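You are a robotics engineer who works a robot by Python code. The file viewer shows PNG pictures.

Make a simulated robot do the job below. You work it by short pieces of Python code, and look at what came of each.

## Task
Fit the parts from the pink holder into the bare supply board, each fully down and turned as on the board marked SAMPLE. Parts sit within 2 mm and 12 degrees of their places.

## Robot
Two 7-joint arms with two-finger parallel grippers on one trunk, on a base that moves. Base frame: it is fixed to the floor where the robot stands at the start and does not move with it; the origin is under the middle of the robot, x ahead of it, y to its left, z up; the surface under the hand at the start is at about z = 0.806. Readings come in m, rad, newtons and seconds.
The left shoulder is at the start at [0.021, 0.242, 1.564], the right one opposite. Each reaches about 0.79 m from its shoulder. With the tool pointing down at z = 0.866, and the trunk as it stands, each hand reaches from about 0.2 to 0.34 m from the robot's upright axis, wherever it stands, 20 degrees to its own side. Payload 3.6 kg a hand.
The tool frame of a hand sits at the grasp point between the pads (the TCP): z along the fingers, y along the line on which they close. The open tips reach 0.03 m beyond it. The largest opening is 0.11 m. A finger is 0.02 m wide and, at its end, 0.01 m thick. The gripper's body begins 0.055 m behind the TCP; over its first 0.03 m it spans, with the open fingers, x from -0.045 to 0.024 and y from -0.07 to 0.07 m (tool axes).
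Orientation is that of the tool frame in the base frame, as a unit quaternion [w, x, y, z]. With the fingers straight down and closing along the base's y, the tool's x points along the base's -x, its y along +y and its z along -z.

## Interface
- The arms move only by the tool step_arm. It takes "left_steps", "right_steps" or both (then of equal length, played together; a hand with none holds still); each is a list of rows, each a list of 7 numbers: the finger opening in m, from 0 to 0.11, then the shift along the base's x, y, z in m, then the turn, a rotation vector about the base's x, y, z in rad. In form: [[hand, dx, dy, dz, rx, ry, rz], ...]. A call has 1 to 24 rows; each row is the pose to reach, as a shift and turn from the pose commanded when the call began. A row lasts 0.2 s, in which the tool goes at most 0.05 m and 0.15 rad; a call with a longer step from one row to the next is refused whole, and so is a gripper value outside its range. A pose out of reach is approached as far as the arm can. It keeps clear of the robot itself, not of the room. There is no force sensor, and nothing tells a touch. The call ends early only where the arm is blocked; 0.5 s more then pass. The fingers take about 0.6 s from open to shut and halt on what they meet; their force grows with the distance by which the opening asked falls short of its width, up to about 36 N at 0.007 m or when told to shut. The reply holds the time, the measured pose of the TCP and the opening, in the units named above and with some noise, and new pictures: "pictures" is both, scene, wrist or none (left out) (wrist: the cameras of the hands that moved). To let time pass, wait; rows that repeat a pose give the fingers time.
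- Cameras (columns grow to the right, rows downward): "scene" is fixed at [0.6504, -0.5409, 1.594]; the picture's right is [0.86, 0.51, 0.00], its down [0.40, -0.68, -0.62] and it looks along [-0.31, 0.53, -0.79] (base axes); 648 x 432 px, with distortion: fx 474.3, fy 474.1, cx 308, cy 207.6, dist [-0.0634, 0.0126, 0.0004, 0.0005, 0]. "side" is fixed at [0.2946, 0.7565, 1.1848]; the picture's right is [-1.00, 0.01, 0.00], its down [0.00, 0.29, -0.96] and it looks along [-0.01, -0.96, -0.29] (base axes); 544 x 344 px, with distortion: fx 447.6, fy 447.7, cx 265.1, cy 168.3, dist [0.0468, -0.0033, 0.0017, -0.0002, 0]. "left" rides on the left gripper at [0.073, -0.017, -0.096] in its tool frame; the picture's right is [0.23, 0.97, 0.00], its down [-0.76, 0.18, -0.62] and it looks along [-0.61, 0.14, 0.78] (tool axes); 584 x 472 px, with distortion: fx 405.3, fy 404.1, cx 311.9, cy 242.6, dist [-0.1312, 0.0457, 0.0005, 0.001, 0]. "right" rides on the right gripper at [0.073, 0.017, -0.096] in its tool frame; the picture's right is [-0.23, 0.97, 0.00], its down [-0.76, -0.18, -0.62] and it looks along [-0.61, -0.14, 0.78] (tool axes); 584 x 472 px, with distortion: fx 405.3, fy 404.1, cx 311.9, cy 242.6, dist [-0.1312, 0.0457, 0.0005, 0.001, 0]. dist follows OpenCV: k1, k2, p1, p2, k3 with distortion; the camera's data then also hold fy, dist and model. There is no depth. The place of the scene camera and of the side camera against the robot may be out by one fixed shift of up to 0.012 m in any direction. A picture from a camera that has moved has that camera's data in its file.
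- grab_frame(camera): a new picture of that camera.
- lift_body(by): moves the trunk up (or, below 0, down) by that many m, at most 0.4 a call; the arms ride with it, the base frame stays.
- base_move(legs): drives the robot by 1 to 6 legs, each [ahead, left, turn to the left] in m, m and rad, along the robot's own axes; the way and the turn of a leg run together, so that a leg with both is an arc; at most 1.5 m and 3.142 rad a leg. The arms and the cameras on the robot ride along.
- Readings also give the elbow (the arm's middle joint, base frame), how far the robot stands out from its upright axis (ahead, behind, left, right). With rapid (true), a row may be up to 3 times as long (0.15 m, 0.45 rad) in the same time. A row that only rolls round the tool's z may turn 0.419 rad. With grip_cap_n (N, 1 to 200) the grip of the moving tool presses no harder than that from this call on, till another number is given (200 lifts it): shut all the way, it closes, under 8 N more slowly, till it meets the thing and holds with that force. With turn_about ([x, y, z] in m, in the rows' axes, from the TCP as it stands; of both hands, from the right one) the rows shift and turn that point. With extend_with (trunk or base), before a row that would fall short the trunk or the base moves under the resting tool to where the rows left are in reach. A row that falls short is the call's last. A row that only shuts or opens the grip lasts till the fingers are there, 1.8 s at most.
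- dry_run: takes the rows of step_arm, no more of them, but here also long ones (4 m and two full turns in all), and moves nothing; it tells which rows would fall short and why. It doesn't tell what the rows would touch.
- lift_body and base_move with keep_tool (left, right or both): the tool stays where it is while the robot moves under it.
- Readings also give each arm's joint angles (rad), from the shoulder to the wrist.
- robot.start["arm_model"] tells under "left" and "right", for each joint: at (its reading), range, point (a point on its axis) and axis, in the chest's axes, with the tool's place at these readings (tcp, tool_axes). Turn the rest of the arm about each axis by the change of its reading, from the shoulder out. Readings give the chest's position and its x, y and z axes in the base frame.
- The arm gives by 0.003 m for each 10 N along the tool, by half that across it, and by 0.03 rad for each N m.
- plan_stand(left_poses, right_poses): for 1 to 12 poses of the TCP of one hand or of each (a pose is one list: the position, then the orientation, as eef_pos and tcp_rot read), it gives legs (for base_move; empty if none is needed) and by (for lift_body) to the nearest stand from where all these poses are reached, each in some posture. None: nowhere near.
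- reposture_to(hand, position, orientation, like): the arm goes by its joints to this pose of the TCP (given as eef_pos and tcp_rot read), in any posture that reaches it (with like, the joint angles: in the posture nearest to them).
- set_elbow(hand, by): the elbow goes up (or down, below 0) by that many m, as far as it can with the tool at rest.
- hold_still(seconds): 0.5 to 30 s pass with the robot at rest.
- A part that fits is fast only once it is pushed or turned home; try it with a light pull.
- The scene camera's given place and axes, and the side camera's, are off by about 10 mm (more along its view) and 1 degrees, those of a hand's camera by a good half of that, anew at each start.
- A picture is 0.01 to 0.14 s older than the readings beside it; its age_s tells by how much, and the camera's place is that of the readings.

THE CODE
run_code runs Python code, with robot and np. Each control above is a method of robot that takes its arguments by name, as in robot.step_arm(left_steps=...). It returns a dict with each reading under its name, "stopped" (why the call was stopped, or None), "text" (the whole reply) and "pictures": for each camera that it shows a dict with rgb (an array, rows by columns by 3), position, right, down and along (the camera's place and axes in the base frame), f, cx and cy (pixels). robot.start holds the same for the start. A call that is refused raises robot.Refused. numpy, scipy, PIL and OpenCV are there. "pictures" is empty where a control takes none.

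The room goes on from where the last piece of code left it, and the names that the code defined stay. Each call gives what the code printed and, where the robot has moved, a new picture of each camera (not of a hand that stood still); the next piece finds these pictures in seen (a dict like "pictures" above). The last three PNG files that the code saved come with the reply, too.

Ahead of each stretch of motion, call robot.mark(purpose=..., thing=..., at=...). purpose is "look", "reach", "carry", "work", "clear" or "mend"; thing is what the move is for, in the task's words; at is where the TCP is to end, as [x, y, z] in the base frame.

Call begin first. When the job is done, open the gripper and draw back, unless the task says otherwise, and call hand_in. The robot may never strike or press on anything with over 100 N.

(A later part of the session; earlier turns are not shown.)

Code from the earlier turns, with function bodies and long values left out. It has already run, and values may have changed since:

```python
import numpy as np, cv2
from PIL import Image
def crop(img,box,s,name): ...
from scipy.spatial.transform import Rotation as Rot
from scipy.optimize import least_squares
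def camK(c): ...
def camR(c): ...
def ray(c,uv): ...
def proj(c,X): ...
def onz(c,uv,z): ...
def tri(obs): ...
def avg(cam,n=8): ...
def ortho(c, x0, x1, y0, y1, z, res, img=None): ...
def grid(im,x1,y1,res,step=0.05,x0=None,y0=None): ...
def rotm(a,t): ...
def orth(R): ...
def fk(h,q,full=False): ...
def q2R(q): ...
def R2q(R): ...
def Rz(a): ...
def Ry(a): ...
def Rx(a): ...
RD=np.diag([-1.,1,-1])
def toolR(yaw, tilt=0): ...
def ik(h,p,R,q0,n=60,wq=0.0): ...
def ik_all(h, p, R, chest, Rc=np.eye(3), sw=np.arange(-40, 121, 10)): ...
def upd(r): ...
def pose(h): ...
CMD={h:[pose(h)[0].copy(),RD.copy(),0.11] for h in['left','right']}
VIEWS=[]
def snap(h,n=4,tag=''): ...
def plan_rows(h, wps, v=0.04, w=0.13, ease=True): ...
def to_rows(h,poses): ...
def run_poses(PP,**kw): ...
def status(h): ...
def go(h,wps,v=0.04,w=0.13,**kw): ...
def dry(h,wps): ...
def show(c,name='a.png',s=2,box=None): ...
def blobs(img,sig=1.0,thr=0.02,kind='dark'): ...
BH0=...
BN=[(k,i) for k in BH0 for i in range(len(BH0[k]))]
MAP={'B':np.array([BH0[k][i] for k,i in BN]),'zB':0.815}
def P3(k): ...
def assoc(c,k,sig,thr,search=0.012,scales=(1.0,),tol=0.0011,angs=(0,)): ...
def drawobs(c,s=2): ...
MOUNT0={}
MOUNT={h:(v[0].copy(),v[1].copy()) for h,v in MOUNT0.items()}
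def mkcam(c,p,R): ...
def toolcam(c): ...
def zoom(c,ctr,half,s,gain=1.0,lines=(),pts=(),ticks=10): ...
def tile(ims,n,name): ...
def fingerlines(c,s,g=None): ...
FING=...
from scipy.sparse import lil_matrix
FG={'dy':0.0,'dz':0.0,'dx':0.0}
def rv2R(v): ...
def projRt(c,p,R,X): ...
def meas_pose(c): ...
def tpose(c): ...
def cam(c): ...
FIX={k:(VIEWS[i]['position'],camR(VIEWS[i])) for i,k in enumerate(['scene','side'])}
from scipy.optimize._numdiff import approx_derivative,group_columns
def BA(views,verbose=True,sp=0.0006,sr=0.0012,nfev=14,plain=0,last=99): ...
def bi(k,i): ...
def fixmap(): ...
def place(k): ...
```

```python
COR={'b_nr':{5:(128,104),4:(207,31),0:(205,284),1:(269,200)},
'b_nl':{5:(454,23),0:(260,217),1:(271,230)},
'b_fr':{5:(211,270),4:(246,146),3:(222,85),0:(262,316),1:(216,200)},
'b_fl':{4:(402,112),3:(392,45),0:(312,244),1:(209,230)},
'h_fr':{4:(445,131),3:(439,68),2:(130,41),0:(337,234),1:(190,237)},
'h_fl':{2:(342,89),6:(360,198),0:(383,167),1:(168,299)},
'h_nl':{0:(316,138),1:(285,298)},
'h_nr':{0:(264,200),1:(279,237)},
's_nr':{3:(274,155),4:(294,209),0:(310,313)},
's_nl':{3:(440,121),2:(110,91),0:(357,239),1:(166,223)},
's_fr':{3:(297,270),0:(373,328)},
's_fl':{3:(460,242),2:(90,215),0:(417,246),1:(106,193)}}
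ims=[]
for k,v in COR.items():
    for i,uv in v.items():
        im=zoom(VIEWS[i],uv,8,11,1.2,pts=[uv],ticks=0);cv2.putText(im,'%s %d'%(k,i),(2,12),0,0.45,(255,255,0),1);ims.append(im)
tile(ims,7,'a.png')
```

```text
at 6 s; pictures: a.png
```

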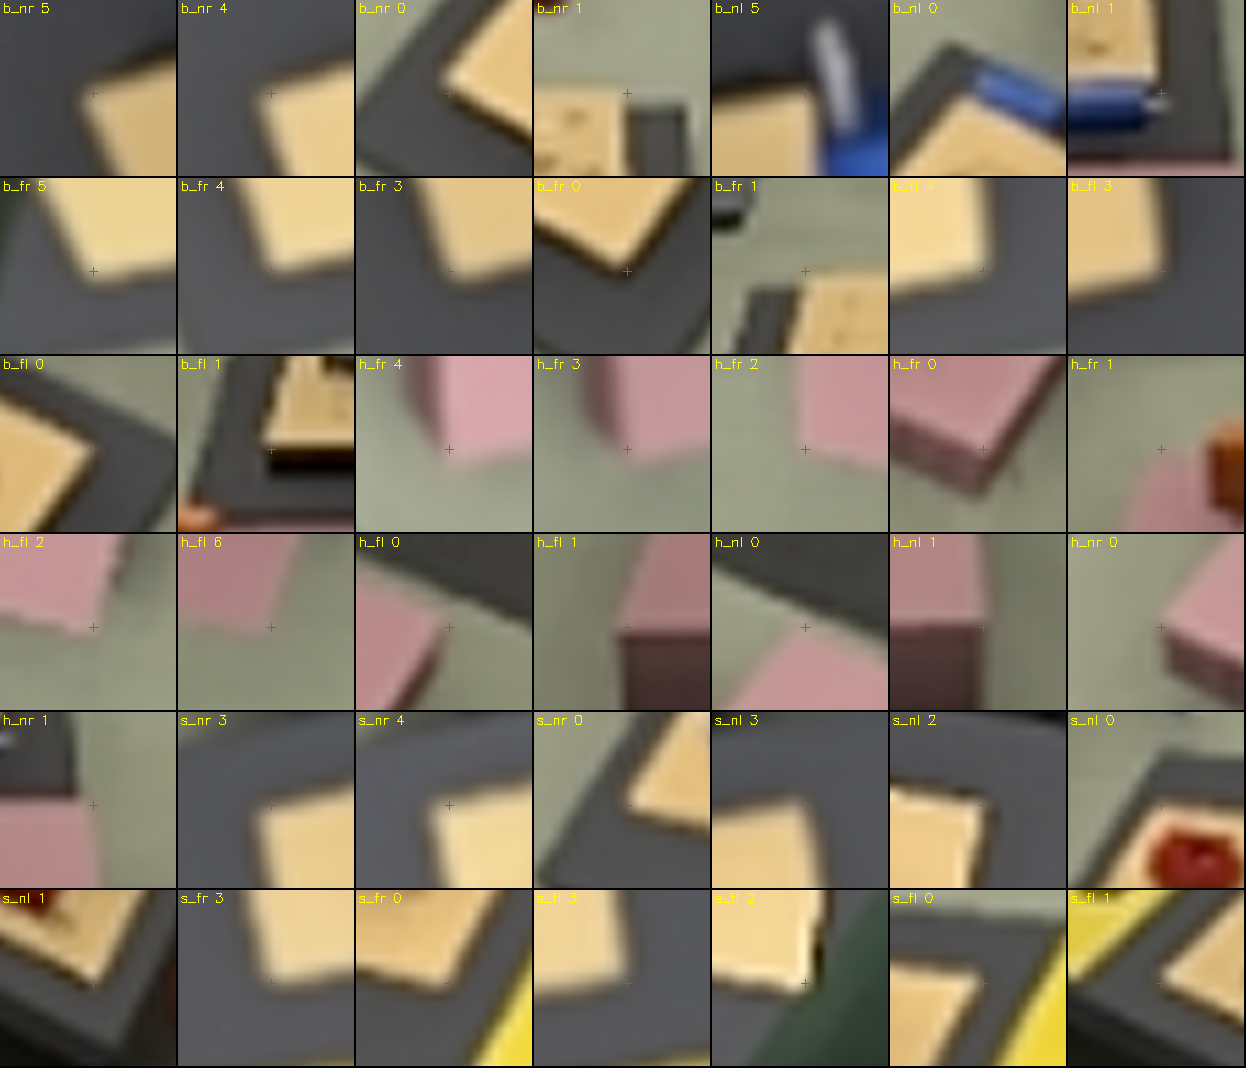

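```python
CC={'b_nr':{5:(-13,2),4:(-14,1),0:(-7,-13),1:(0,-3)},'b_nl':{5:(7,-3),0:(-15,2),1:(-2,-10)},'b_fr':{5:(-2,13),4:(0,4),3:(2,13),0:(-2,2),1:(0,0)},'b_fl':{4:(7,-5),3:(4,-1),0:(3,0),1:(-10,-5)},
'h_fr':{4:(-3,19),3:(-1,14),2:(-5,2),0:(0,5),1:(-10,7)},'h_fl':{2:(3,8),6:(-4,8),0:(-1,-3),1:(-12,6)},'h_nl':{0:(-5,3),1:(0,-3)},'h_nr':{0:(0,0),1:(-11,-7)},
's_nr':{3:(-15,3),4:(-21,-1),0:(-2,4)},'s_nl':{3:(0,-4),2:(1,-4),0:(-10,3),1:(2,3)},'s_fr':{3:(-2,1),0:(-3,5)},'s_fl':{3:(2,-1),2:(1,7),0:(-1,-7),1:(-3,-6)}}
CO={k:{i:np.array(COR[k][i])+np.array(CC[k][i])/11 for i in COR[k]} for k in COR}
def fitfixed():
    keys=list(CO);X0=np.array([tri([(cam(VIEWS[i]),uv) for i,uv in CO[k].items()])[0] for k in keys])
    def f(x):
        out=[x[:12]/np.tile([.015,.015,.015,.02,.02,.02],2)];X=x[12:].reshape(-1,3)
        for k,Xk in zip(keys,X):
            if k[0] in'bh':out.append([(Xk[2]-MAP['zB' if k[0]=='b' else 'zH'])/0.0002])
            for i,uv in CO[k].items():
                c=cam(VIEWS[i]) if i>1 else mkcam(VIEWS[i],VIEWS[i]['position']+x[6*i:6*i+3],rv2R(x[6*i+3:6*i+6])@camR(VIEWS[i]))
                out.append((proj(c,Xk)[0]-uv)/0.3)
        return np.concatenate(out)
    s=least_squares(f,np.r_[np.zeros(12),X0.ravel()],x_scale=0.001);x=s.x
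    for i,k in enumerate(['scene','side']):FIX[k]=(VIEWS[i]['position']+x[6*i:6*i+3],rv2R(x[6*i+3:6*i+6])@camR(VIEWS[i]))
    print(s.cost*2,len(s.fun),x[:12]);return dict(zip(keys,x[12:].reshape(-1,3)))
CX=fitfixed()
for k,v in CX.items():print(k,v)
PO={'trafo':{0:(444.3,279.3),1:(72.2,241.5)},'mov':{0:(460.8,244.3),1:(47.3,274.8),2:(220,229)},'wconn1':{1:(82,261.3),2:(190,200)},'bigcap':{0:(451.3,210.3),1:(57.3,292.8),2:(276,214)},
'rconn2':{0:(417,196),1:(107.3,295.5),2:(291.5,160)},'buzz':{1:(134,246.5),2:(151,134)},'relay':{0:(349.3,365.5),4:(285,259)},'hs2':{0:(370,200.5),1:(169,268),2:(241,80.5),4:(545,125)},
'blue1':{0:(357.3,226.3),1:(173,253.3),2:(176,70),4:(482,139.5),6:(83,164)},'rconn1':{1:(177.5,224.3),2:(56.5,60.5),3:(367.5,116.5),4:(378,171.5)},'hs1':{0:(314.5,280.5),1:(191.3,221),2:(27,28),4:(351,157.5),5:(374,282)},
'orange':{0:(333,218.5),1:(199.3,239.3),2:(152.5,23),4:(469,111),6:(21.5,96),5:(570,227)},'wconn2':{0:(273,185),1:(284.5,253.7)},'green3':{0:(287.2,158.2),1:(297.3,276)},'brown':{0:(301.3,143.7),1:(300,297)},
'green1':{0:(265.3,264.7),1:(233.3,207.5),5:(309.5,204),4:(309.3,92.5)},'green2':{0:(246.3,246),1:(259.3,213),5:(319,101.5),4:(314.5,29.5)},'blue2':{0:(263.5,217.3),1:(266,231.2),5:(466.5,40.5)},
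'toroid':{0:(259,241.5),5:(365,118),4:(340,39)},'bridge':{0:(294.7,252.3),1:(218.7,221),4:(368,104),3:(353.5,35.5)}}
PP0={}
for k,v in PO.items():
    X,e=tri([(cam(VIEWS[i]),np.array(uv)) for i,uv in v.items()]);PP0[k]=X;print(k,X,np.abs(e).max())
```

```text
34.18682700079495 104 [-0.0055 -0.016  -0.0113  0.0108 -0.0166 -0.0001  0.0032 -0.011  -0.0083 -0.0192 -0.0045  0.0016]
b_nr [ 0.2773 -0.2761  0.8127]
b_nl [ 0.2771 -0.0998  0.8126]
b_fr [ 0.404  -0.2761  0.8126]
b_fl [ 0.4033 -0.0992  0.8126]
h_fr [ 0.4359 -0.0557  0.8152]
h_fl [0.4354 0.1602 0.8152]
h_nl [0.2625 0.1596 0.8152]
h_nr [ 0.2636 -0.0575  0.8152]
s_nr [ 0.48   -0.2411  0.8414]
s_nl [ 0.4794 -0.0645  0.8424]
s_fr [ 0.5894 -0.2406  0.9052]
s_fl [ 0.5889 -0.0643  0.9062]
trafo [ 0.654  -0.0435  0.8166] 0.7
mov [0.6548 0.0579 0.8035] 0.7
wconn1 [0.6142 0.0158 0.806 ] 0.9
bigcap [0.6087 0.1253 0.8094] 0.7
rconn2 [0.5321 0.1285 0.8049] 0.5
buzz [ 0.5353 -0.0337  0.8086] 0.4
relay [ 0.5764 -0.277   0.8123] 0.6
hs2 [0.4519 0.0588 0.8122] 0.7
blue1 [ 0.4583 -0.0103  0.8051] 0.6
rconn1 [ 0.472  -0.1348  0.8101] 0.5
hs1 [ 0.4471 -0.1635  0.8063] 0.7
orange [ 0.4123 -0.0306  0.8231] 0.4
wconn2 [ 0.2527 -0.0056  0.8045] 0.7
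green3 [0.2365 0.0781 0.8055] 0.6
brown [0.2377 0.1376 0.8029] 0.3
green1 [ 0.3569 -0.1916  0.8252] 0.4
green2 [ 0.2999 -0.173   0.8191] 0.4
blue2 [ 0.2865 -0.0935  0.811 ] 1.5
toroid [ 0.3143 -0.1512  0.8186] 0.1
bridge [ 0.3856 -0.1351  0.8164] 0.3
at 6 s; pictures: none, as the robot has not moved
```

```python
def BOX(x,y,z): return ('box',np.array([np.mean(x),np.mean(y),np.mean(z)])*1e-3,np.array([np.ptp(x),np.ptp(y),np.ptp(z)])*0.5e-3)
def CYL(c,ax,r,l): return ('cyl',np.array(c,float)*1e-3,ax,r*1e-3,l*0.5e-3)
def hit(pr,O,D):
    # rays O+t*D, t in (0,1): True when the ray passes through the primitive
    O=O-pr[1];D=np.where(np.abs(D)<1e-12,1e-12,D)
    if pr[0]=='box':
        h=pr[2]-8e-5;a=(-h-O)/D;b=(h-O)/D;t0=np.minimum(a,b).max(1);t1=np.maximum(a,b).min(1)
    else:
        _,_,ax,r,l=pr;r=r-8e-5;l=l-8e-5;o=[i for i in range(3) if i!=ax]
        A=(D[:,o]**2).sum(1);B=(O[...,o]*D[:,o]).sum(1);C=(O[...,o]**2).sum(-1)-r*r;dd=B*B-A*C;sq=np.sqrt(np.maximum(dd,0))
        a=(-l-O[...,ax])/D[:,ax];b=(l-O[...,ax])/D[:,ax]
        t0=np.maximum((-B-sq)/A,np.minimum(a,b));t1=np.where(dd>0,np.minimum((-B+sq)/A,np.maximum(a,b)),-9)
    return (t0<t1)&(t0<1)&(t1>0)
def handprims(g,m=0.0):
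    g=g*500
    return [BOX((-10-m,10+m),(s*(g-m*0.3),s*(g+10+m)),(5,30+m)) for s in(1,-1)]+[BOX((-11-m,11+m),(s*(g-m*0.3),s*(g+15+m)),(-56,8)) for s in(1,-1)]+[BOX((-45,24),(-70,70),(-110,-55))]
def edges(model,C,n=9):
    Pn=[];Tn=[];ID=[];s=(np.arange(n)+0.5)/n*0.86+0.07;e=0
    def seg(a,b):
        nonlocal e
        Pn.append(a+s[:,None]*(b-a));Tn.append(np.tile((b-a)/np.linalg.norm(b-a),(n,1)));ID.append(np.full(n,e));e+=1
    for pr in model:
        if pr[0]=='box':
            for ax in range(3):
                o=[i for i in range(3) if i!=ax]
                for s1 in(1,-1):
                    for s2 in(1,-1):
                        v=np.zeros(3);v[o[0]]=s1;v[o[1]]=s2;a=v.copy();a[ax]=-1;b=v.copy();b[ax]=1;seg(pr[1]+a*pr[2],pr[1]+b*pr[2])
        elif pr[0] in('cyl','arc'):
            if pr[0]=='cyl':_,c,ax,r,l=pr;zs=(-l,l);a0,a1=0,2*np.pi
            else:_,c,ax,r,a0,a1=pr;zs=(0,)
            E=np.eye(3);u=E[(ax+1)%3];v=E[(ax+2)%3];w=E[ax];th=a0+(a1-a0)*(np.arange(4*n)+0.5)/(4*n)
            for z in zs:
                Pn.append(c+z*w+r*(np.cos(th)[:,None]*u+np.sin(th)[:,None]*v));Tn.append(-np.sin(th)[:,None]*u+np.cos(th)[:,None]*v);ID.append(np.full(4*n,e));e+=1
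            if pr[0]=='cyl':
                d=C-c;ph=np.arctan2(d@v,d@u);da=np.arccos(min(1,r/np.hypot(d@u,d@v)))
                for a in(ph-da,ph+da):
                    q=c+r*(np.cos(a)*u+np.sin(a)*v);seg(q-l*w,q+l*w)
        elif pr[0]=='line': seg(np.array(pr[1])*1e-3,np.array(pr[2])*1e-3)
    return np.concatenate(Pn),np.concatenate(Tn),np.concatenate(ID)
def visible(c,model,p,R,Pm,occ=()):
    Cm=R.T@(c['position']-p);ok=np.ones(len(Pm),bool)
    for pr in model:
        if pr[0] in('box','cyl'): ok&=~hit(pr,Cm,Pm-Cm)
    Pw=Pm@R.T+p;occ=list(occ)
    if 'tcp' in c: occ.append((handprims(c['grip'],0.5),)+tpose(c))
    for prs,po,Ro in occ:
        Co=Ro.T@(c['position']-po);Po=(Pw-po)@Ro
        for pr in prs:
            if pr[0] in('box','cyl'): ok&=~hit(pr,Co,Po-Co)
    uv=proj(c,Pw);H,W=c['rgb'].shape[:2]
    return ok&(uv[:,0]>3)&(uv[:,0]<W-4)&(uv[:,1]>3)&(uv[:,1]<H-4)
def cap_model(d):
    r=d['D']/2;H=d['H'];a=np.radians(d.get('sa',40));rs=r+0.15
    m=[CYL((0,0,H/2),2,r,H),('arc',np.array([0,0,H*1e-3]),2,r*d.get('tr',0.68)*1e-3,-2.3,2.3)]
    for s in(1,-1): m+=[('line',(-rs*np.cos(a),s*rs*np.sin(a),0),(-rs*np.cos(a),s*rs*np.sin(a),H))]
    return m
def box_model(d): return [BOX((-d['X']/2,d['X']/2),(-d['Y']/2,d['Y']/2),(0,d['H']))]
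TY={'green':dict(f=cap_model,d=dict(D=12,H=21,sa=40,tr=0.68),leads=[(2.5,0),(-2.5,0)]),
'blue':dict(f=cap_model,d=dict(D=9.5,H=16,sa=40,tr=0.68),leads=[(2.5,0),(-2.5,0)]),
'big':dict(f=cap_model,d=dict(D=17.5,H=29,sa=40,tr=0.68),leads=[(3.75,0),(-3.75,0)]),
'orange':dict(f=box_model,d=dict(X=18,Y=8,H=14),leads=[(7.5,0),(-7.5,0)]),
'bridge':dict(f=box_model,d=dict(X=6,Y=18,H=13),leads=[(0,6),(0,-6)]),
'brown':dict(f=box_model,d=dict(X=12,Y=6,H=10),leads=[(3.75,0),(-3.75,0)]),
'relay':dict(f=box_model,d=dict(X=15,Y=19,H=15),leads=[(5,6.2),(-5,6.2),(0,-6.8)])}
LEAD=4.5
def sample_edge(img,uv,nr,Rr):
    k=np.arange(-Rr-1,Rr+1.01,0.25);tg=np.c_[nr[:,1],-nr[:,0]];acc=0
    for o in(-0.7,0,0.7):
        Q=(uv+o*tg)[:,None]+k[None,:,None]*nr[:,None]
        acc=acc+cv2.remap(img,Q[...,0].astype(np.float32),Q[...,1].astype(np.float32),cv2.INTER_CUBIC)/3
    g=np.linalg.norm(acc[:,4:]-acc[:,:-4],axis=2);k=k[2:-2]
    pk=np.zeros_like(g,bool);pk[:,1:-1]=(g[:,1:-1]>=g[:,2:])&(g[:,1:-1]>=g[:,:-2])
    sc=np.where(pk,g,0)*np.exp(-0.5*(k/Rr)**2*1.5);j=np.clip(sc.argmax(1),1,len(k)-2);i=np.arange(len(j))
    den=g[i,j-1]-2*g[i,j]+g[i,j+1];off=np.clip(np.where(den<-1e-6,0.5*(g[i,j-1]-g[i,j+1])/np.minimum(den,-1e-6),0),-1,1)
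    return k[j]+0.25*off,np.where(sc.max(1)>0,g[i,j],0)
def fit(ty,p,R,views,sp=(3,3,3),sr=(10,10,10),dims={},radii=(4,3,2,1.5,1.2,1),occ=(),pts=(),keep=True,quiet=False):
    # sp: prior in mm along base axes; sr: prior in deg about the part's axes; pts: (view, part point mm, uv)
    T=TY[ty];d0=dict(T['d']);dk=list(dims);cs=[cam(c) for c in views];imgs=[c['rgb'].astype(np.float32) for c in cs];p=np.array(p,float)
    sig=np.r_[sp,sr,[dims[k] for k in dk]].astype(float);x=np.zeros(len(sig));ctr=np.array([0,0,d0['H']/2e3])
    def st(x):
        d=dict(d0);d.update({k:d0[k]+x[6+i] for i,k in enumerate(dk)});Rn=R@rv2R(np.radians(x[3:6]));return d,p+x[:3]*1e-3+(R-Rn)@ctr,Rn
    pc=[(cam(c),np.array(X)*1e-3,np.array(uv)) for c,X,uv in pts]
    for Rr in ([0] if pts else [])+list(radii):
        d,pp,RR=st(x);m=T['f'](d);data=[]
        for c,img in zip(cs,imgs):
            if Rr==0:break
            Cm=RR.T@(c['position']-pp);Pm,Tm,_=edges(m,Cm);ok=visible(c,m,pp,RR,Pm,occ)
            if ok.sum()<3:continue
            uv=proj(c,Pm[ok]@RR.T+pp);t=proj(c,(Pm[ok]+1e-4*Tm[ok])@RR.T+pp)-uv;t/=np.linalg.norm(t,axis=1,keepdims=True);nr=np.c_[-t[:,1],t[:,0]]
            mmpx=np.linalg.norm(Cm)/c['f']*1e3
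            o,g=sample_edge(img,uv,nr,max(1.0,Rr*min(1,0.55/mmpx)))
            data.append((c,Cm,ok,uv+o[:,None]*nr,nr,np.clip(g/25,0,1)*np.clip(0.6/mmpx,0.3,1)))
        def f(x):
            d,pp,RR=st(x);m=T['f'](d);out=[]
            for c,Cm,ok,tg,nr,w in data:
                r=((proj(c,edges(m,Cm)[0][ok]@RR.T+pp)-tg)*nr).sum(1);out.append(r*w/0.9)
            for c,X,uv in pc: out.append((proj(c,RR@X+pp)[0]-uv)/0.6)
            return np.concatenate(out)
        for it in range(3 if Rr else 8):
            r=f(x);J=np.array([(f(x+0.01*e)-r)/0.01 for e in np.eye(len(x))]).T;w=1/(1+(r/(0.35*Rr+0.1))**2) if Rr else np.ones(len(r))
            Hs=J.T@(J*w[:,None])+np.diag(1/sig**2);x=x-np.linalg.solve(Hs,J.T@(w*r)+x/sig**2)
    d,pp,RR=st(x)
    if keep:T['d']=d
    if not quiet:
        print(ty,'p',pp,'up',np.round(RR[:,2],3),'x',np.round(RR[:,0],3),'yaw %.1f'%np.degrees(np.arctan2(RR[1,0],RR[0,0])),'n',len(r),'medres %.2f'%np.median(np.abs(r)),{k:round(float(d[k]),2) for k in dk})
        print('   moved',np.round(x[:6],2),'sd',np.round(np.sqrt(np.diag(np.linalg.inv(Hs))),2))
    return pp,RR
def overlay(ty,p,R,c,size=400,mm=20,gain=1.3,occ=(),extra=(),draw=True):
    T=TY[ty];m=T['f'](T['d']);c=cam(c);Cm=R.T@(c['position']-p);Pm,Tm,ID=edges(m,Cm,12);ok=visible(c,m,p,R,Pm,occ);uv=proj(c,Pm@R.T+p)
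    half=int(max(8,mm*1e-3/np.linalg.norm(Cm)*c['f']));s=max(1,int(round(size/2/half)));half=size//(2*s)
    L=[uv[i:i+2] for i in range(len(uv)-1) if ok[i] and ok[i+1] and ID[i]==ID[i+1] and i%2==0]
    for a,b in T['leads']:
        Q=np.array([[a,b,z] for z in np.linspace(-0.3,-LEAD,8)])*1e-3;o=visible(c,m,p,R,Q,occ)
        if o.sum()>1:L.append((proj(c,Q[o]@R.T+p),(255,0,255)))
    for e in extra:L.append((proj(c,e),(255,255,0)))
    im=zoom(c,proj(c,p+R[:,2]*T['d']['H']/2e3*0.8)[0],half,s,gain,L if draw else (),ticks=10 if s>=4 else 20)
    cv2.putText(im,'v%d'%c['i'],(2,im.shape[0]-4),0,0.5,(255,255,255),1);return im
def ov(ty,p,R,views,name='a.png',n=3,both=False,**kw):
    ims=[overlay(ty,p,R,c,**kw) for c in views]
    if both:ims+=[overlay(ty,p,R,c,draw=False,**kw) for c in views];n=len(views)
    tile(ims,min(n,len(ims)),name)
def lying(az,roll=0):
    # part's top points to azimuth az (deg); roll about its axis: roll 0 = part's +x is up
    u=np.array([np.cos(np.radians(az)),np.sin(np.radians(az)),0]);x=np.array([0,0,1.]);return np.c_[x,np.cross(u,x),u]@Rz(np.radians(roll))
V=VIEWS;OBJ={}
R_=lying(180,-100);p_=PP0['green2']-R_[:,2]*0.0105
print(R_[:,0])
R_=lying(180,100) if R_[1,0]<0 else R_
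OBJ['green2']=fit('green',p_,R_,[V[5],V[4],V[0],V[1]],sr=(4,4,15),dims=dict(D=1,H=2))
ov('green',*OBJ['green2'],[V[5],V[4],V[1]],'a.png')
OBJ['green1']=fit('green',PP0['green1']-[0,0,0.0105],Rz(np.radians(-25)),[V[5],V[4],V[3],V[0],V[1]],sr=(4,4,15),dims=dict(sa=10,tr=0.1,H=0.5,D=0.3))
ov('green',*OBJ['green1'],[V[5],V[0],V[1]],'b.png',both=True)
```

```text
[-0.     -0.9848 -0.1736]
green p [ 0.3098 -0.1733  0.8194] up [-0.999  0.034 -0.03 ] x [0.024 0.963 0.27 ] yaw 88.5 n 432 medres 0.13 {'D': 11.68, 'H': 20.03}
   moved [ -0.6    0.02   0.    -1.85   1.87 -25.65] sd [0.27 0.1  0.7  1.11 0.65 5.37 0.21 0.18]
green p [ 0.3568 -0.1915  0.8154] up [ 0.004 -0.01   1.   ] x [ 0.745 -0.667 -0.01 ] yaw -41.8 n 618 medres 0.11 {'sa': 42.12, 'tr': 0.63, 'H': 20.01, 'D': 12.13}
   moved [ -0.15   0.02   0.64   0.36   0.52 -16.82] sd [0.21 0.1  0.5  0.54 0.95 3.1  2.89 0.02 0.42 0.13]
at 6 s; pictures: a.png, b.png
```

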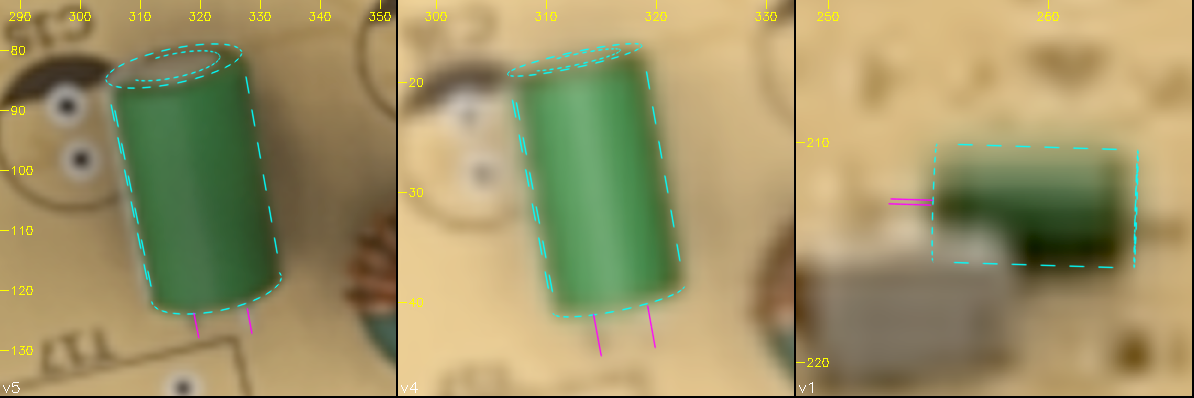

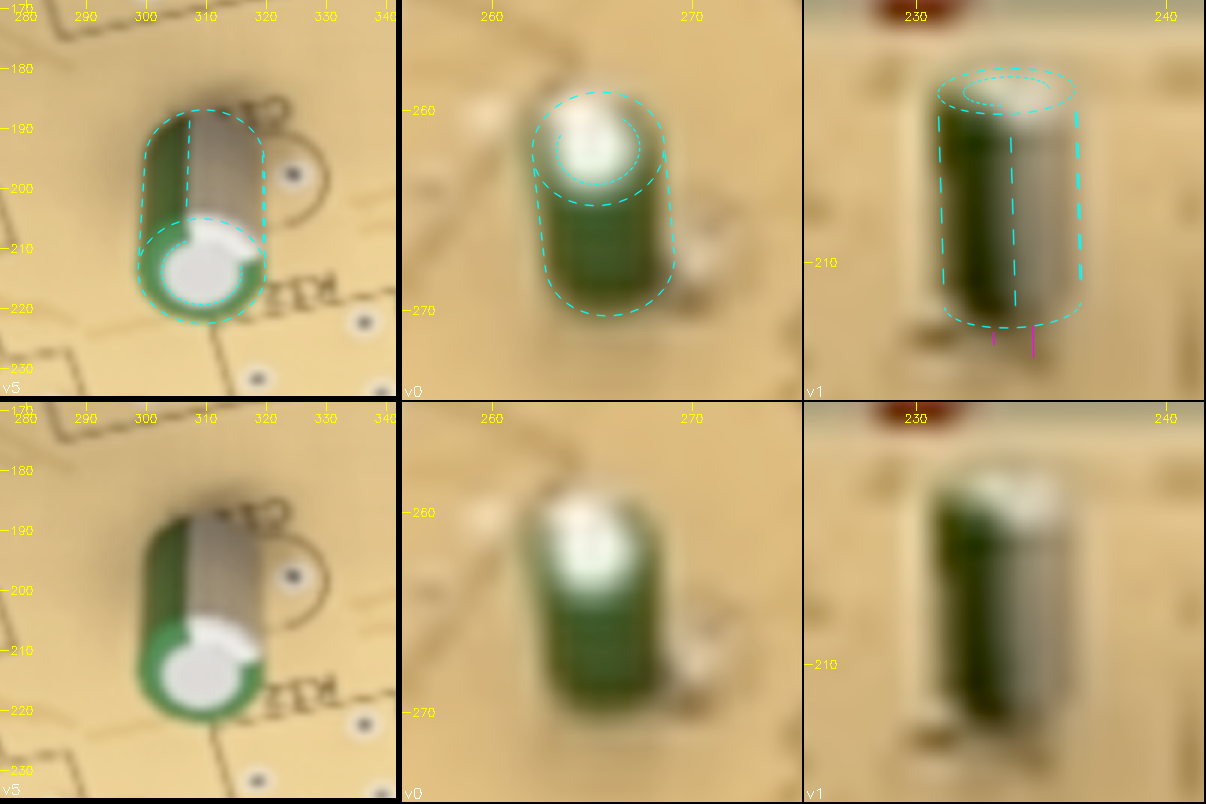

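```python
def detect(c,search=0.003):
    c.pop('dpose',None);cc=cam(c);c['obs']={}
    for k,s0,thr in(('B',1.0,0.02),('H',1.3,0.06)):
        X=P3(k);q=(X-cc['position'])@camR(cc);uv=proj(cc,X);ins=(q[:,2]>0.03)&(np.abs(q[:,0]/q[:,2])<0.95)&(np.abs(q[:,1]/q[:,2])<0.75)&(uv[:,0]>0)&(uv[:,0]<584)&(uv[:,1]>0)&(uv[:,1]<330)
        if ins.sum()<3:continue
        dist=np.median(q[ins,2]);o=assoc(cc,k,max(s0,s0*0.16/dist),thr,search,(1.0,),0.0006)
        if o:
            ks=list(o);vis=visible(cc,[],np.zeros(3),np.eye(3),X[[kk[1] for kk in ks]]);c['obs'].update({kk:o[kk] for kk,v in zip(ks,vis) if v and ins[kk[1]]})
def refine(c,sp=0.0006,sr=0.0012):
    if len(c['obs'])<3: print('v%d: no marks'%c['i']);return
    t,Rm=MOUNT[c['hand']];X=np.array([P3(k[0])[k[1]] for k in c['obs']]);uv=np.array(list(c['obs'].values()))
    def f(d):
        Rt=rv2R(d[3:])@c['Rt'];return np.r_[d[:3]/sp,d[3:]/sr,((projRt(c,c['tcp']+d[:3]+Rt@t,Rt@Rm,X)-uv)/0.2).ravel()]
    d=least_squares(f,np.zeros(6),x_scale=1e-3).x;d=least_squares(f,d,x_scale=1e-3,loss='soft_l1',f_scale=2).x;c['dpose']=d
    e=np.linalg.norm(proj(cam(c),X)-uv,axis=1)
    for k,ee in zip(list(c['obs']),e):
        if ee>max(0.8,3*np.median(e)):del c['obs'][k]
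    print('v%d'%c['i'],c['hand'],len(c['obs']),'marks med %.2f'%np.median(e),'dp',np.round(d[:3]*1e3,2),'dr',np.round(np.degrees(d[3:]),2),'true-cmd',np.round((tpose(c)[0]-c['cmd'][0])*1e3,2),np.round(np.degrees(Rot.from_matrix(tpose(c)[1]@c['cmd'][1].T).as_rotvec()),2))
def look(h,tag='',n=4):
    c=snap(h,n,tag);detect(c);refine(c);return c
robot.mark(purpose='reach',thing='green capacitor standing on the supply board',at=[0.3568,-0.1915,0.8534])
go('right',[([0.3568,-0.1915,0.880],toolR(-42),0.03)])
c=look('right','g1 pre');BA(VIEWS,last=3);fixmap()
OBJ['green1']=fit('green',*OBJ['green1'],[c,V[5],V[4],V[0],V[1]],sr=(4,4,15),dims=dict(sa=5,tr=0.05,H=0.5,D=0.3))
ov('green',*OBJ['green1'],[c,V[5]],'a.png',both=True)
Image.fromarray(drawobs(c)[:700]).save('b.png')
```

```text
right t 8.1 pos [ 0.3567 -0.1907  0.8805] err mm [-0.1  0.8  0.5] rot err deg [ 0.08  0.21 -0.09] grip 0.0302 q [0.988, 0.705, -1.7, 1.745, -2.562, 1.377, -1.599] chest [0.0148, 0.0003, 1.3525]
v7 right 27 marks med 0.22 dp [-0.75  0.33 -0.74] dr [-0.22 -0.12 -0.15] true-cmd [-0.85  1.13 -0.24] [-0.14  0.1  -0.24]
it 3 cost 81.8 n 569
mount L [  0.05 -13.83  -8.49] [ 0.63 -0.26 -0.83] sd [0.64 0.55 0.89]
mount R [-4.71  1.6   0.14] [-0.15  0.37 -0.19] sd [0.48 0.3  0.87]
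finger [-0.1847  0.583   0.0216] z [0.8132 0.8158] [1.1433 1.1815] B0 [ 0.2928 -0.1161] H2 [0.4121 0.0062] xy sd [0.5104 0.3646]
5 right board1 39 rms 0.07 dp [ 0.42 -0.18 -0.29] dr [0.03 0.02 0.08] cam-tcp [-0.7  0.5 -1.2] cmd-tcp [ 1.  -0.3 -1.8]
6 left l1 17 rms 0.04 dp [0.55 0.11 0.62] dr [-0.03 -0.01  0.02] cam-tcp [ 0.3  1.4 -0.5] cmd-tcp [ 0.4  0.3 -1.1]
7 right g1 pre 27 rms 0.07 dp [-0.16  0.26 -0.26] dr [-0.04 -0.04 -0.1 ] cam-tcp [-2.   0.3 -0.1] cmd-tcp [ 0.1 -0.8 -0.5]
green p [ 0.357  -0.1913  0.8162] up [ 0.019 -0.019  1.   ] x [ 0.735 -0.678 -0.027] yaw -42.7 n 619 medres 0.13 {'sa': 42.33, 'tr': 0.62, 'H': 19.83, 'D': 12.06}
   moved [ 0.37  0.11  0.87 -0.21  0.98 -0.89] sd [0.1  0.08 0.36 0.36 0.71 1.13 1.03 0.01 0.36 0.1 ]
at 8 s; pictures: scene, right, side, a.png, b.png
```

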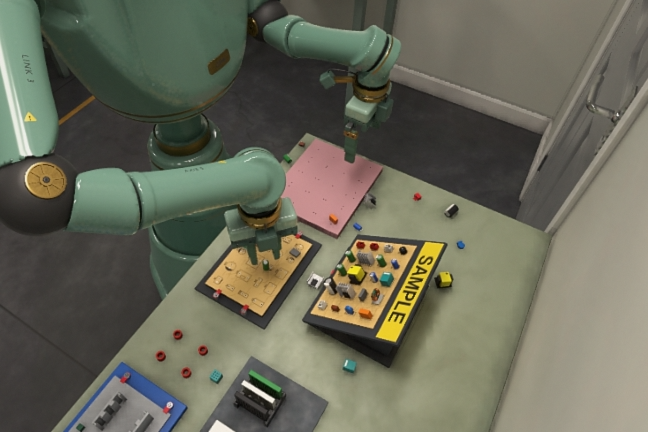

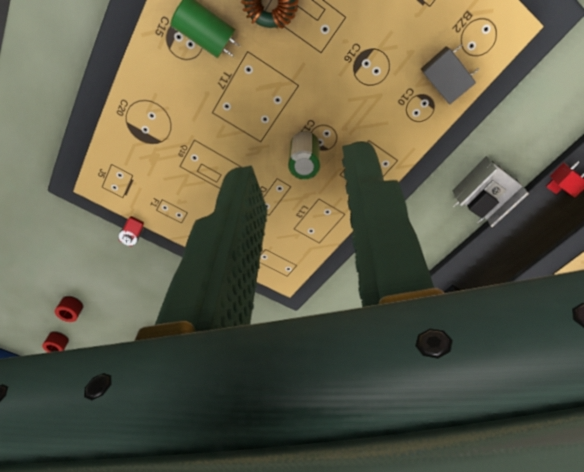

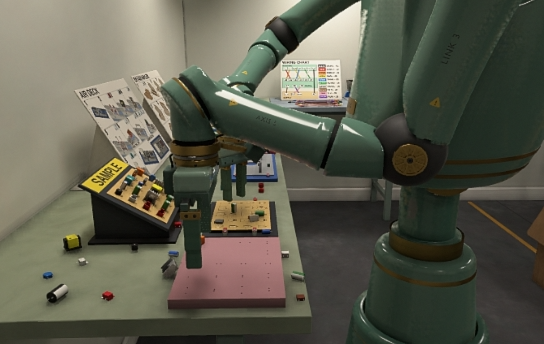

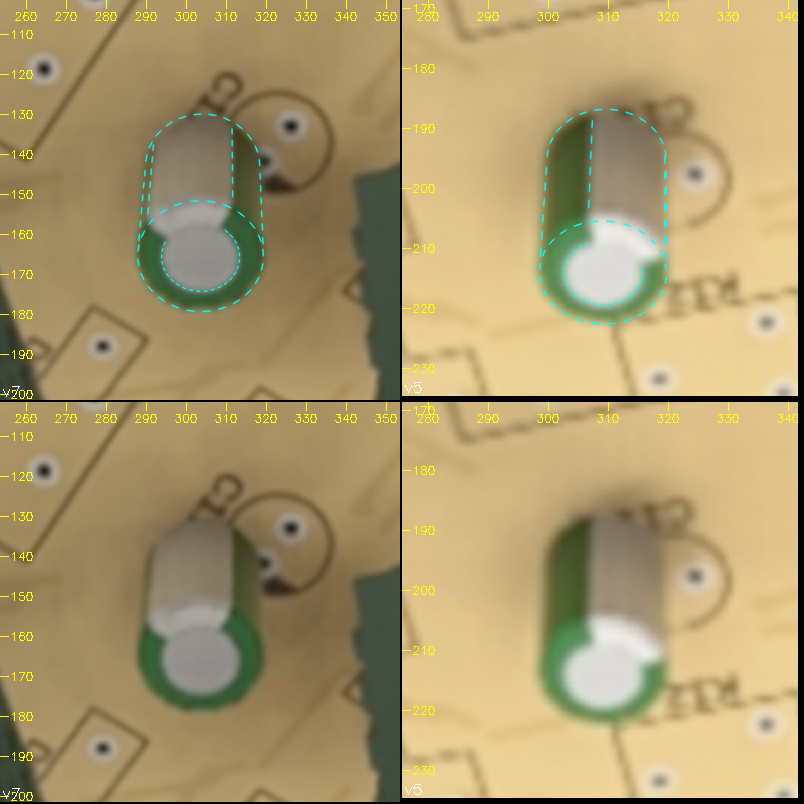

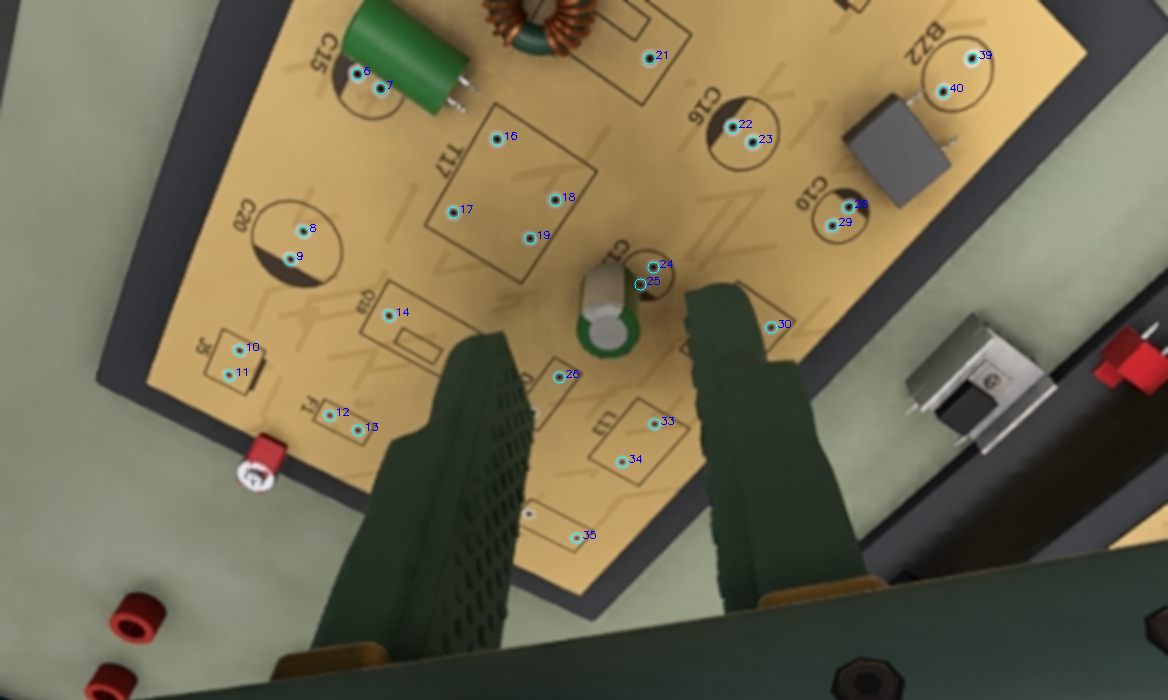

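```python
def shut(h,cap=20,g=0.0):
    p,R,_=CMD[h];return run_poses({h:[(p,R,g)]},grip_cap_n=cap)
def openg(h,g):
    p,R,_=CMD[h];return run_poses({h:[(p,R,g)]})
def bias(c):
    p,R=tpose(c);return p-c['cmd'][0],R@c['cmd'][1].T
def inhand(p,R,c):
    tp,tR=tpose(c);return tR.T@(p-tp),tR.T@R
def fromhand(G,c):
    tp,tR=tpose(c);return tp+tR@G[0],tR@G[1]
YAW={'C14':0,'C15':0,'C18':0,'C20':90,'C11':90,'C10':-90,'J7':0,'J8':0,'J6':0,'J5':90,'Q16':0,'Q19':180,'T17':0,'K12':0,'BZ':0,'D3':0,'L13':0,'C9':0,'RV':0,'F1':0}
def target(k):
    p=place(k);ctr=p.mean(0)
    if k=='K12':ctr=(p[:2].mean(0)+p[2])/2
    return np.r_[ctr,MAP['zB']],Rz(np.radians(YAW[k]))
b,_=bias(c);p,R=OBJ['green1']
gp=np.array([p[0],p[1],p[2]+0.008+0.03])+R[:,2]*[1,1,0]*0.014-b
go('right',[(gp,toolR(-42.5),0.022)],v=0.015)
shut('right',20)
cg=look('right','g1 grip');G=inhand(*OBJ['green1'],cg);print(G)
tp,tR=target('C18');hv=tp+[0,0,0.038+0.009]
robot.mark(purpose='carry',thing='green capacitor to its place C16',at=list(tp+[0,0,0.038]))
go('right',[(gp+[0,0,0.008],None,None),(hv,toolR(0),None)],v=0.02)
c=look('right','g1 hover')
pg=fit('green',*fromhand(G,cg),[cg],sp=(1,1,0.3),sr=(2,2,5))
ph=fit('green',*fromhand(inhand(*pg,cg),c),[c],sp=(1,1,0.3),sr=(2,2,5));print(inhand(*ph,c),tp)
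tile([overlay('green',*pg,cg,600,28),overlay('green',*ph,c,600,28)],2,'a.png')
```

```text
right t 9.3 pos [ 0.3572 -0.1927  0.8552] err mm [-0.3 -0.1  1.2] rot err deg [ 0.28 -0.23  0.05] grip 0.0224 q [0.939, 0.681, -1.698, 1.667, -2.567, 1.311, -1.593] chest [0.0147, 0.0002, 1.3525]
right t 10.1 pos [ 0.3562 -0.1913  0.8545] err mm [-1.3  1.3  0.5] rot err deg [0.04 0.11 0.05] grip 0.0114 q [0.941, 0.677, -1.698, 1.662, -2.56, 1.311, -1.6] chest [0.015, 0.0005, 1.3525]
v8 right 21 marks med 0.11 dp [ 1.13 -0.5   0.04] dr [ 0.05 -0.   -0.1 ] true-cmd [-0.18  0.84  0.53] [ 0.1   0.11 -0.06]
(array([0.0005, 0.0001, 0.0383]), array([[-0.9997, -0.0027, -0.0244],
       [-0.0026,  1.    , -0.0009],
       [ 0.0244, -0.0009, -0.9997]]))
right t 12.0 pos [ 0.3598 -0.1511  0.8601] err mm [-0.9 -0.3 -0.1] rot err deg [ 0.   -0.23 -0.11] grip 0.0114 q [1.084, 0.548, -1.883, 1.641, -2.482, 1.257, -2.171] chest [0.0148, 0.0004, 1.3525]
v9 right 27 marks med 0.21 dp [-0.04  0.96  0.5 ] dr [-0.09  0.02 -0.09] true-cmd [-0.89  0.67  0.38] [-0.09 -0.21 -0.21]
green p [ 0.3574 -0.1915  0.8162] up [-0.006 -0.025  1.   ] x [ 0.763 -0.647 -0.011] yaw -40.3 n 83 medres 0.14 {}
   moved [ 0.15 -0.23 -0.03  1.24 -0.87  2.42] sd [0.13 0.2  0.29 0.72 0.81 1.6 ]
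green p [ 0.3599 -0.1499  0.8223] up [ 0.001 -0.022  1.   ] x [0.999 0.04  0.   ] yaw 2.3 n 83 medres 0.14 {}
   moved [ 0.01 -0.   -0.02  0.01 -0.29  0.26] sd [0.18 0.12 0.29 0.64 0.65 1.51]
(array([0.    , 0.0003, 0.0383]), array([[-0.999 ,  0.0438, -0.0046],
       [ 0.0439,  0.9988, -0.0232],
       [ 0.0036, -0.0234, -0.9997]])) [ 0.3607 -0.1508  0.8132]
at 12 s; pictures: scene, right, side, a.png
```

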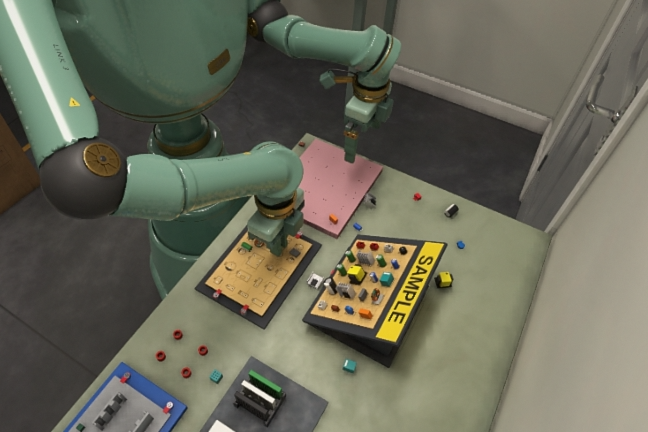

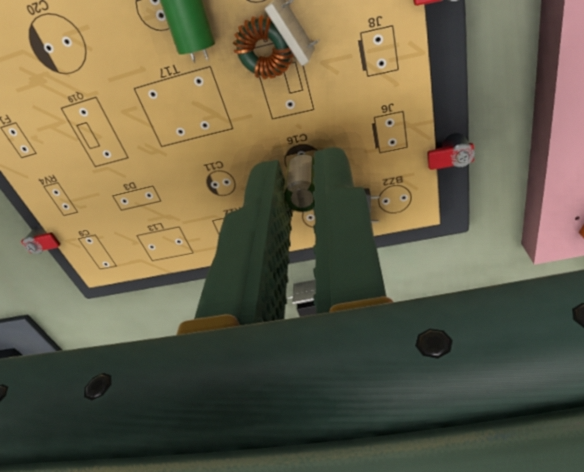

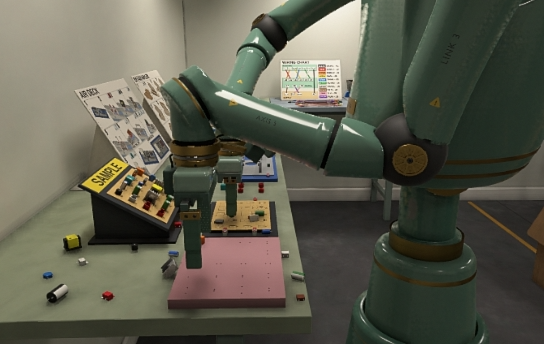

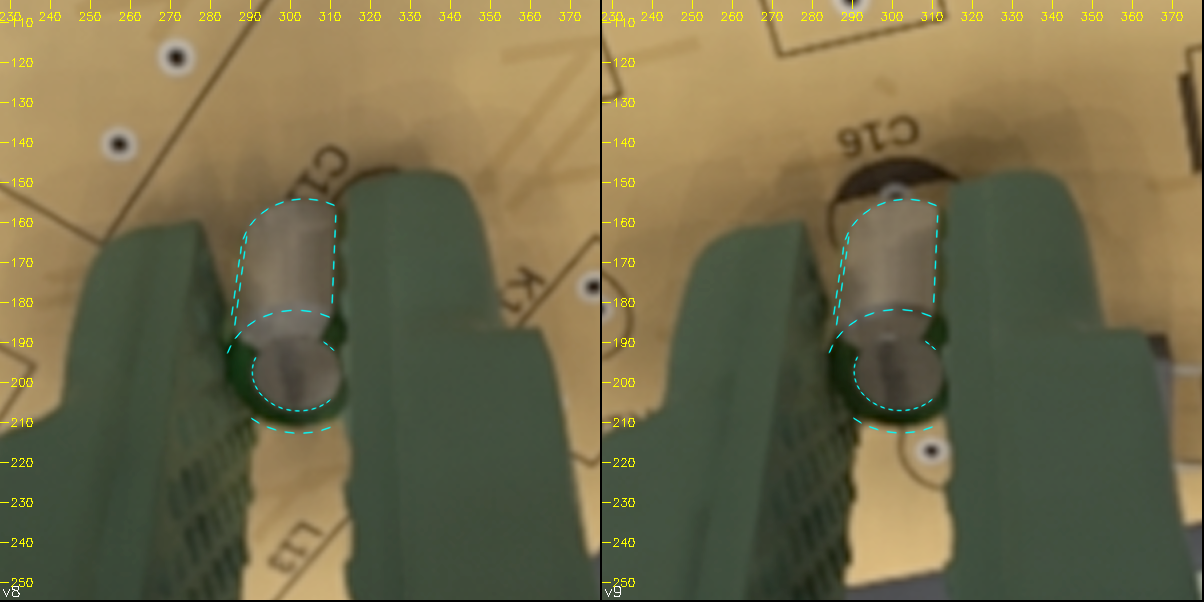

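```python
G=(np.array([0.0001,0.0001,0.0383]),RD@Rz(np.radians(1)))
def cmd_for(G,p,R,c=None):
    # tool command that puts the held part at (p,R), less the tracking bias seen in view c
    tR=R@G[1].T;tp=p-tR@G[0]
    if c is not None:
        b,Rb=bias(c);tp=tp-b;tR=Rb.T@tR
    return tp,tR
def rel(G,c,tgt):
    p,R=fromhand(G,c);print('  part-target mm',np.round((p-tgt[0])*1e3,2),'deg',np.round(np.degrees(Rot.from_matrix(R@tgt[1].T).as_rotvec()),1));return p-tgt[0]
TG=target('C18');c0=c
p1,R1=cmd_for(G,TG[0]+[0,0,0.006],TG[1],c0)
go('right',[(p1,R1,None),(p1-[0,0,0.005],None,None)],v=0.003)
c=look('right','g1 in');rel(G,c,TG)
ph=fit('green',*fromhand(G,c),[c],sp=(0.5,0.5,1),sr=(2,2,5));print(inhand(*ph,c)[0])
tile([overlay('green',*ph,c,600,28),overlay('green',*TG,c,600,28)],2,'a.png')
```

```text
right t 13.3 pos [ 0.3608 -0.1515  0.8508] err mm [-0.8  0.1 -1.3] rot err deg [0.25 0.02 0.22] grip 0.0114 q [1.065, 0.543, -1.876, 1.609, -2.47, 1.232, -2.176] chest [0.0147, 0.0003, 1.3525]
v10 right 26 marks med 0.16 dp [-0.28  0.1   1.57] dr [-0.05 -0.06 -0.27] true-cmd [-1.13  0.18  0.24] [ 0.2  -0.04 -0.04]
  part-target mm [-0.35 -0.29  0.85] deg [0.3 0.2 0.2]
green p [ 0.3602 -0.1512  0.814 ] up [ 0.022 -0.016  1.   ] x [ 1.     0.007 -0.022] yaw 0.4 n 80 medres 0.19 {}
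   moved [ 0.06 -0.18 -0.09  0.63  1.12  0.22] sd [0.33 0.14 0.61 0.55 0.65 1.47]
[0.0002 0.     0.0384]
at 13 s; pictures: scene, right, side, a.png
```

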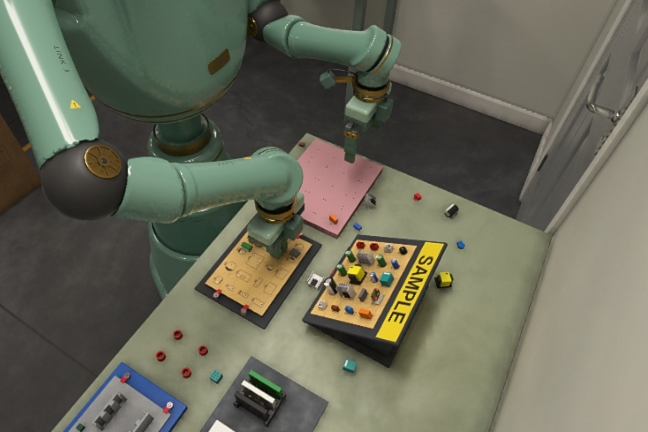

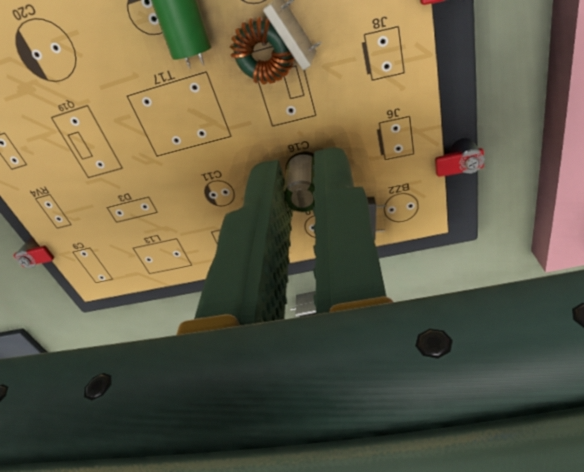

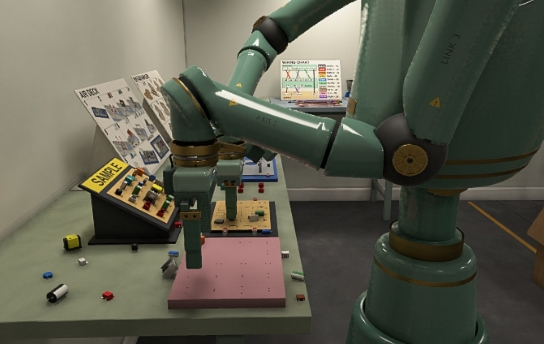

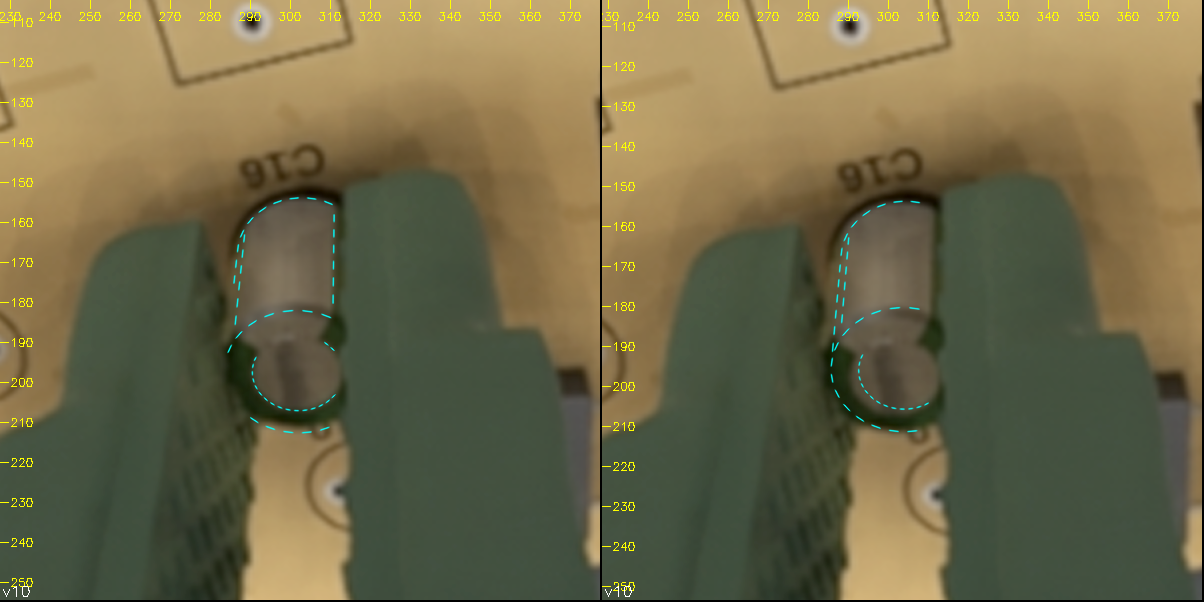

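```python
robot.mark(purpose='work',thing='green capacitor: press home and try with a light pull',at=list(TG[0]+[0,0,0.038]))
pz=CMD['right'][0]-[0,0,0.00085]
go('right',[(pz-[0,0,0.003],None,None)],v=0.002)
c1=look('right','g1 press');rel(G,c1,TG);ph=fit('green',*fromhand(G,c1),[c1],sp=(0.3,0.3,2),sr=(1,1,5));print(inhand(*ph,c1)[0])
go('right',[(pz+[0,0,0.0015],None,None)],v=0.003)
c2=look('right','g1 pull');rel(G,c2,TG);ph2=fit('green',*fromhand(G,c2),[c2],sp=(0.3,0.3,2),sr=(1,1,5));print(inhand(*ph2,c2)[0])
tile([overlay('green',*TG,c1,600,28),overlay('green',*TG,c2,600,28)],2,'a.png')
```

```text
right t 14.2 pos [ 0.361  -0.1512  0.8503] err mm [-0.6  0.4  2. ] rot err deg [ 0.02 -0.33  0.11] grip 0.0114 q [1.065, 0.539, -1.878, 1.607, -2.477, 1.236, -2.171] chest [0.0145, 0.0003, 1.3526]
v11 right 26 marks med 0.14 dp [-0.33  0.14  1.49] dr [-0.06  0.03 -0.21] true-cmd [-0.97  0.52  3.5 ] [-0.04 -0.3  -0.1 ]
  part-target mm [-0.02 -0.11  0.27] deg [ 0.1 -0.1  0.1]
green p [ 0.3604 -0.1511  0.8137] up [ 0.009 -0.002  1.   ] x [ 1.     0.002 -0.009] yaw 0.1 n 81 medres 0.19 {}
   moved [-0.09 -0.21  0.19  0.06  0.58  0.02] sd [0.26 0.12 0.49 0.49 0.55 1.41]
[ 0.0003 -0.0001  0.0381]
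right t 15.2 pos [ 0.3613 -0.1497  0.8514] err mm [-0.3  1.9 -1.4] rot err deg [ 0.02 -0.1  -0.01] grip 0.0114 q [1.068, 0.539, -1.878, 1.609, -2.471, 1.236, -2.173] chest [0.0147, 0.0004, 1.3525]
v12 right 27 marks med 0.15 dp [-0.42 -0.67  1.38] dr [-0.02 -0.01 -0.09] true-cmd [-0.77  1.2  -0.01] [ 0.01 -0.1  -0.1 ]
  part-target mm [0.05 0.6  1.26] deg [0.1 0.1 0.1]
green p [ 0.3605 -0.1503  0.8147] up [ 0.01  -0.007  1.   ] x [ 1.     0.01  -0.009] yaw 0.6 n 81 medres 0.20 {}
   moved [-0.09 -0.17  0.17  0.32  0.44  0.47] sd [0.26 0.12 0.49 0.53 0.56 1.45]
[ 0.0003 -0.      0.0381]
at 15 s; pictures: scene, side, a.png
```

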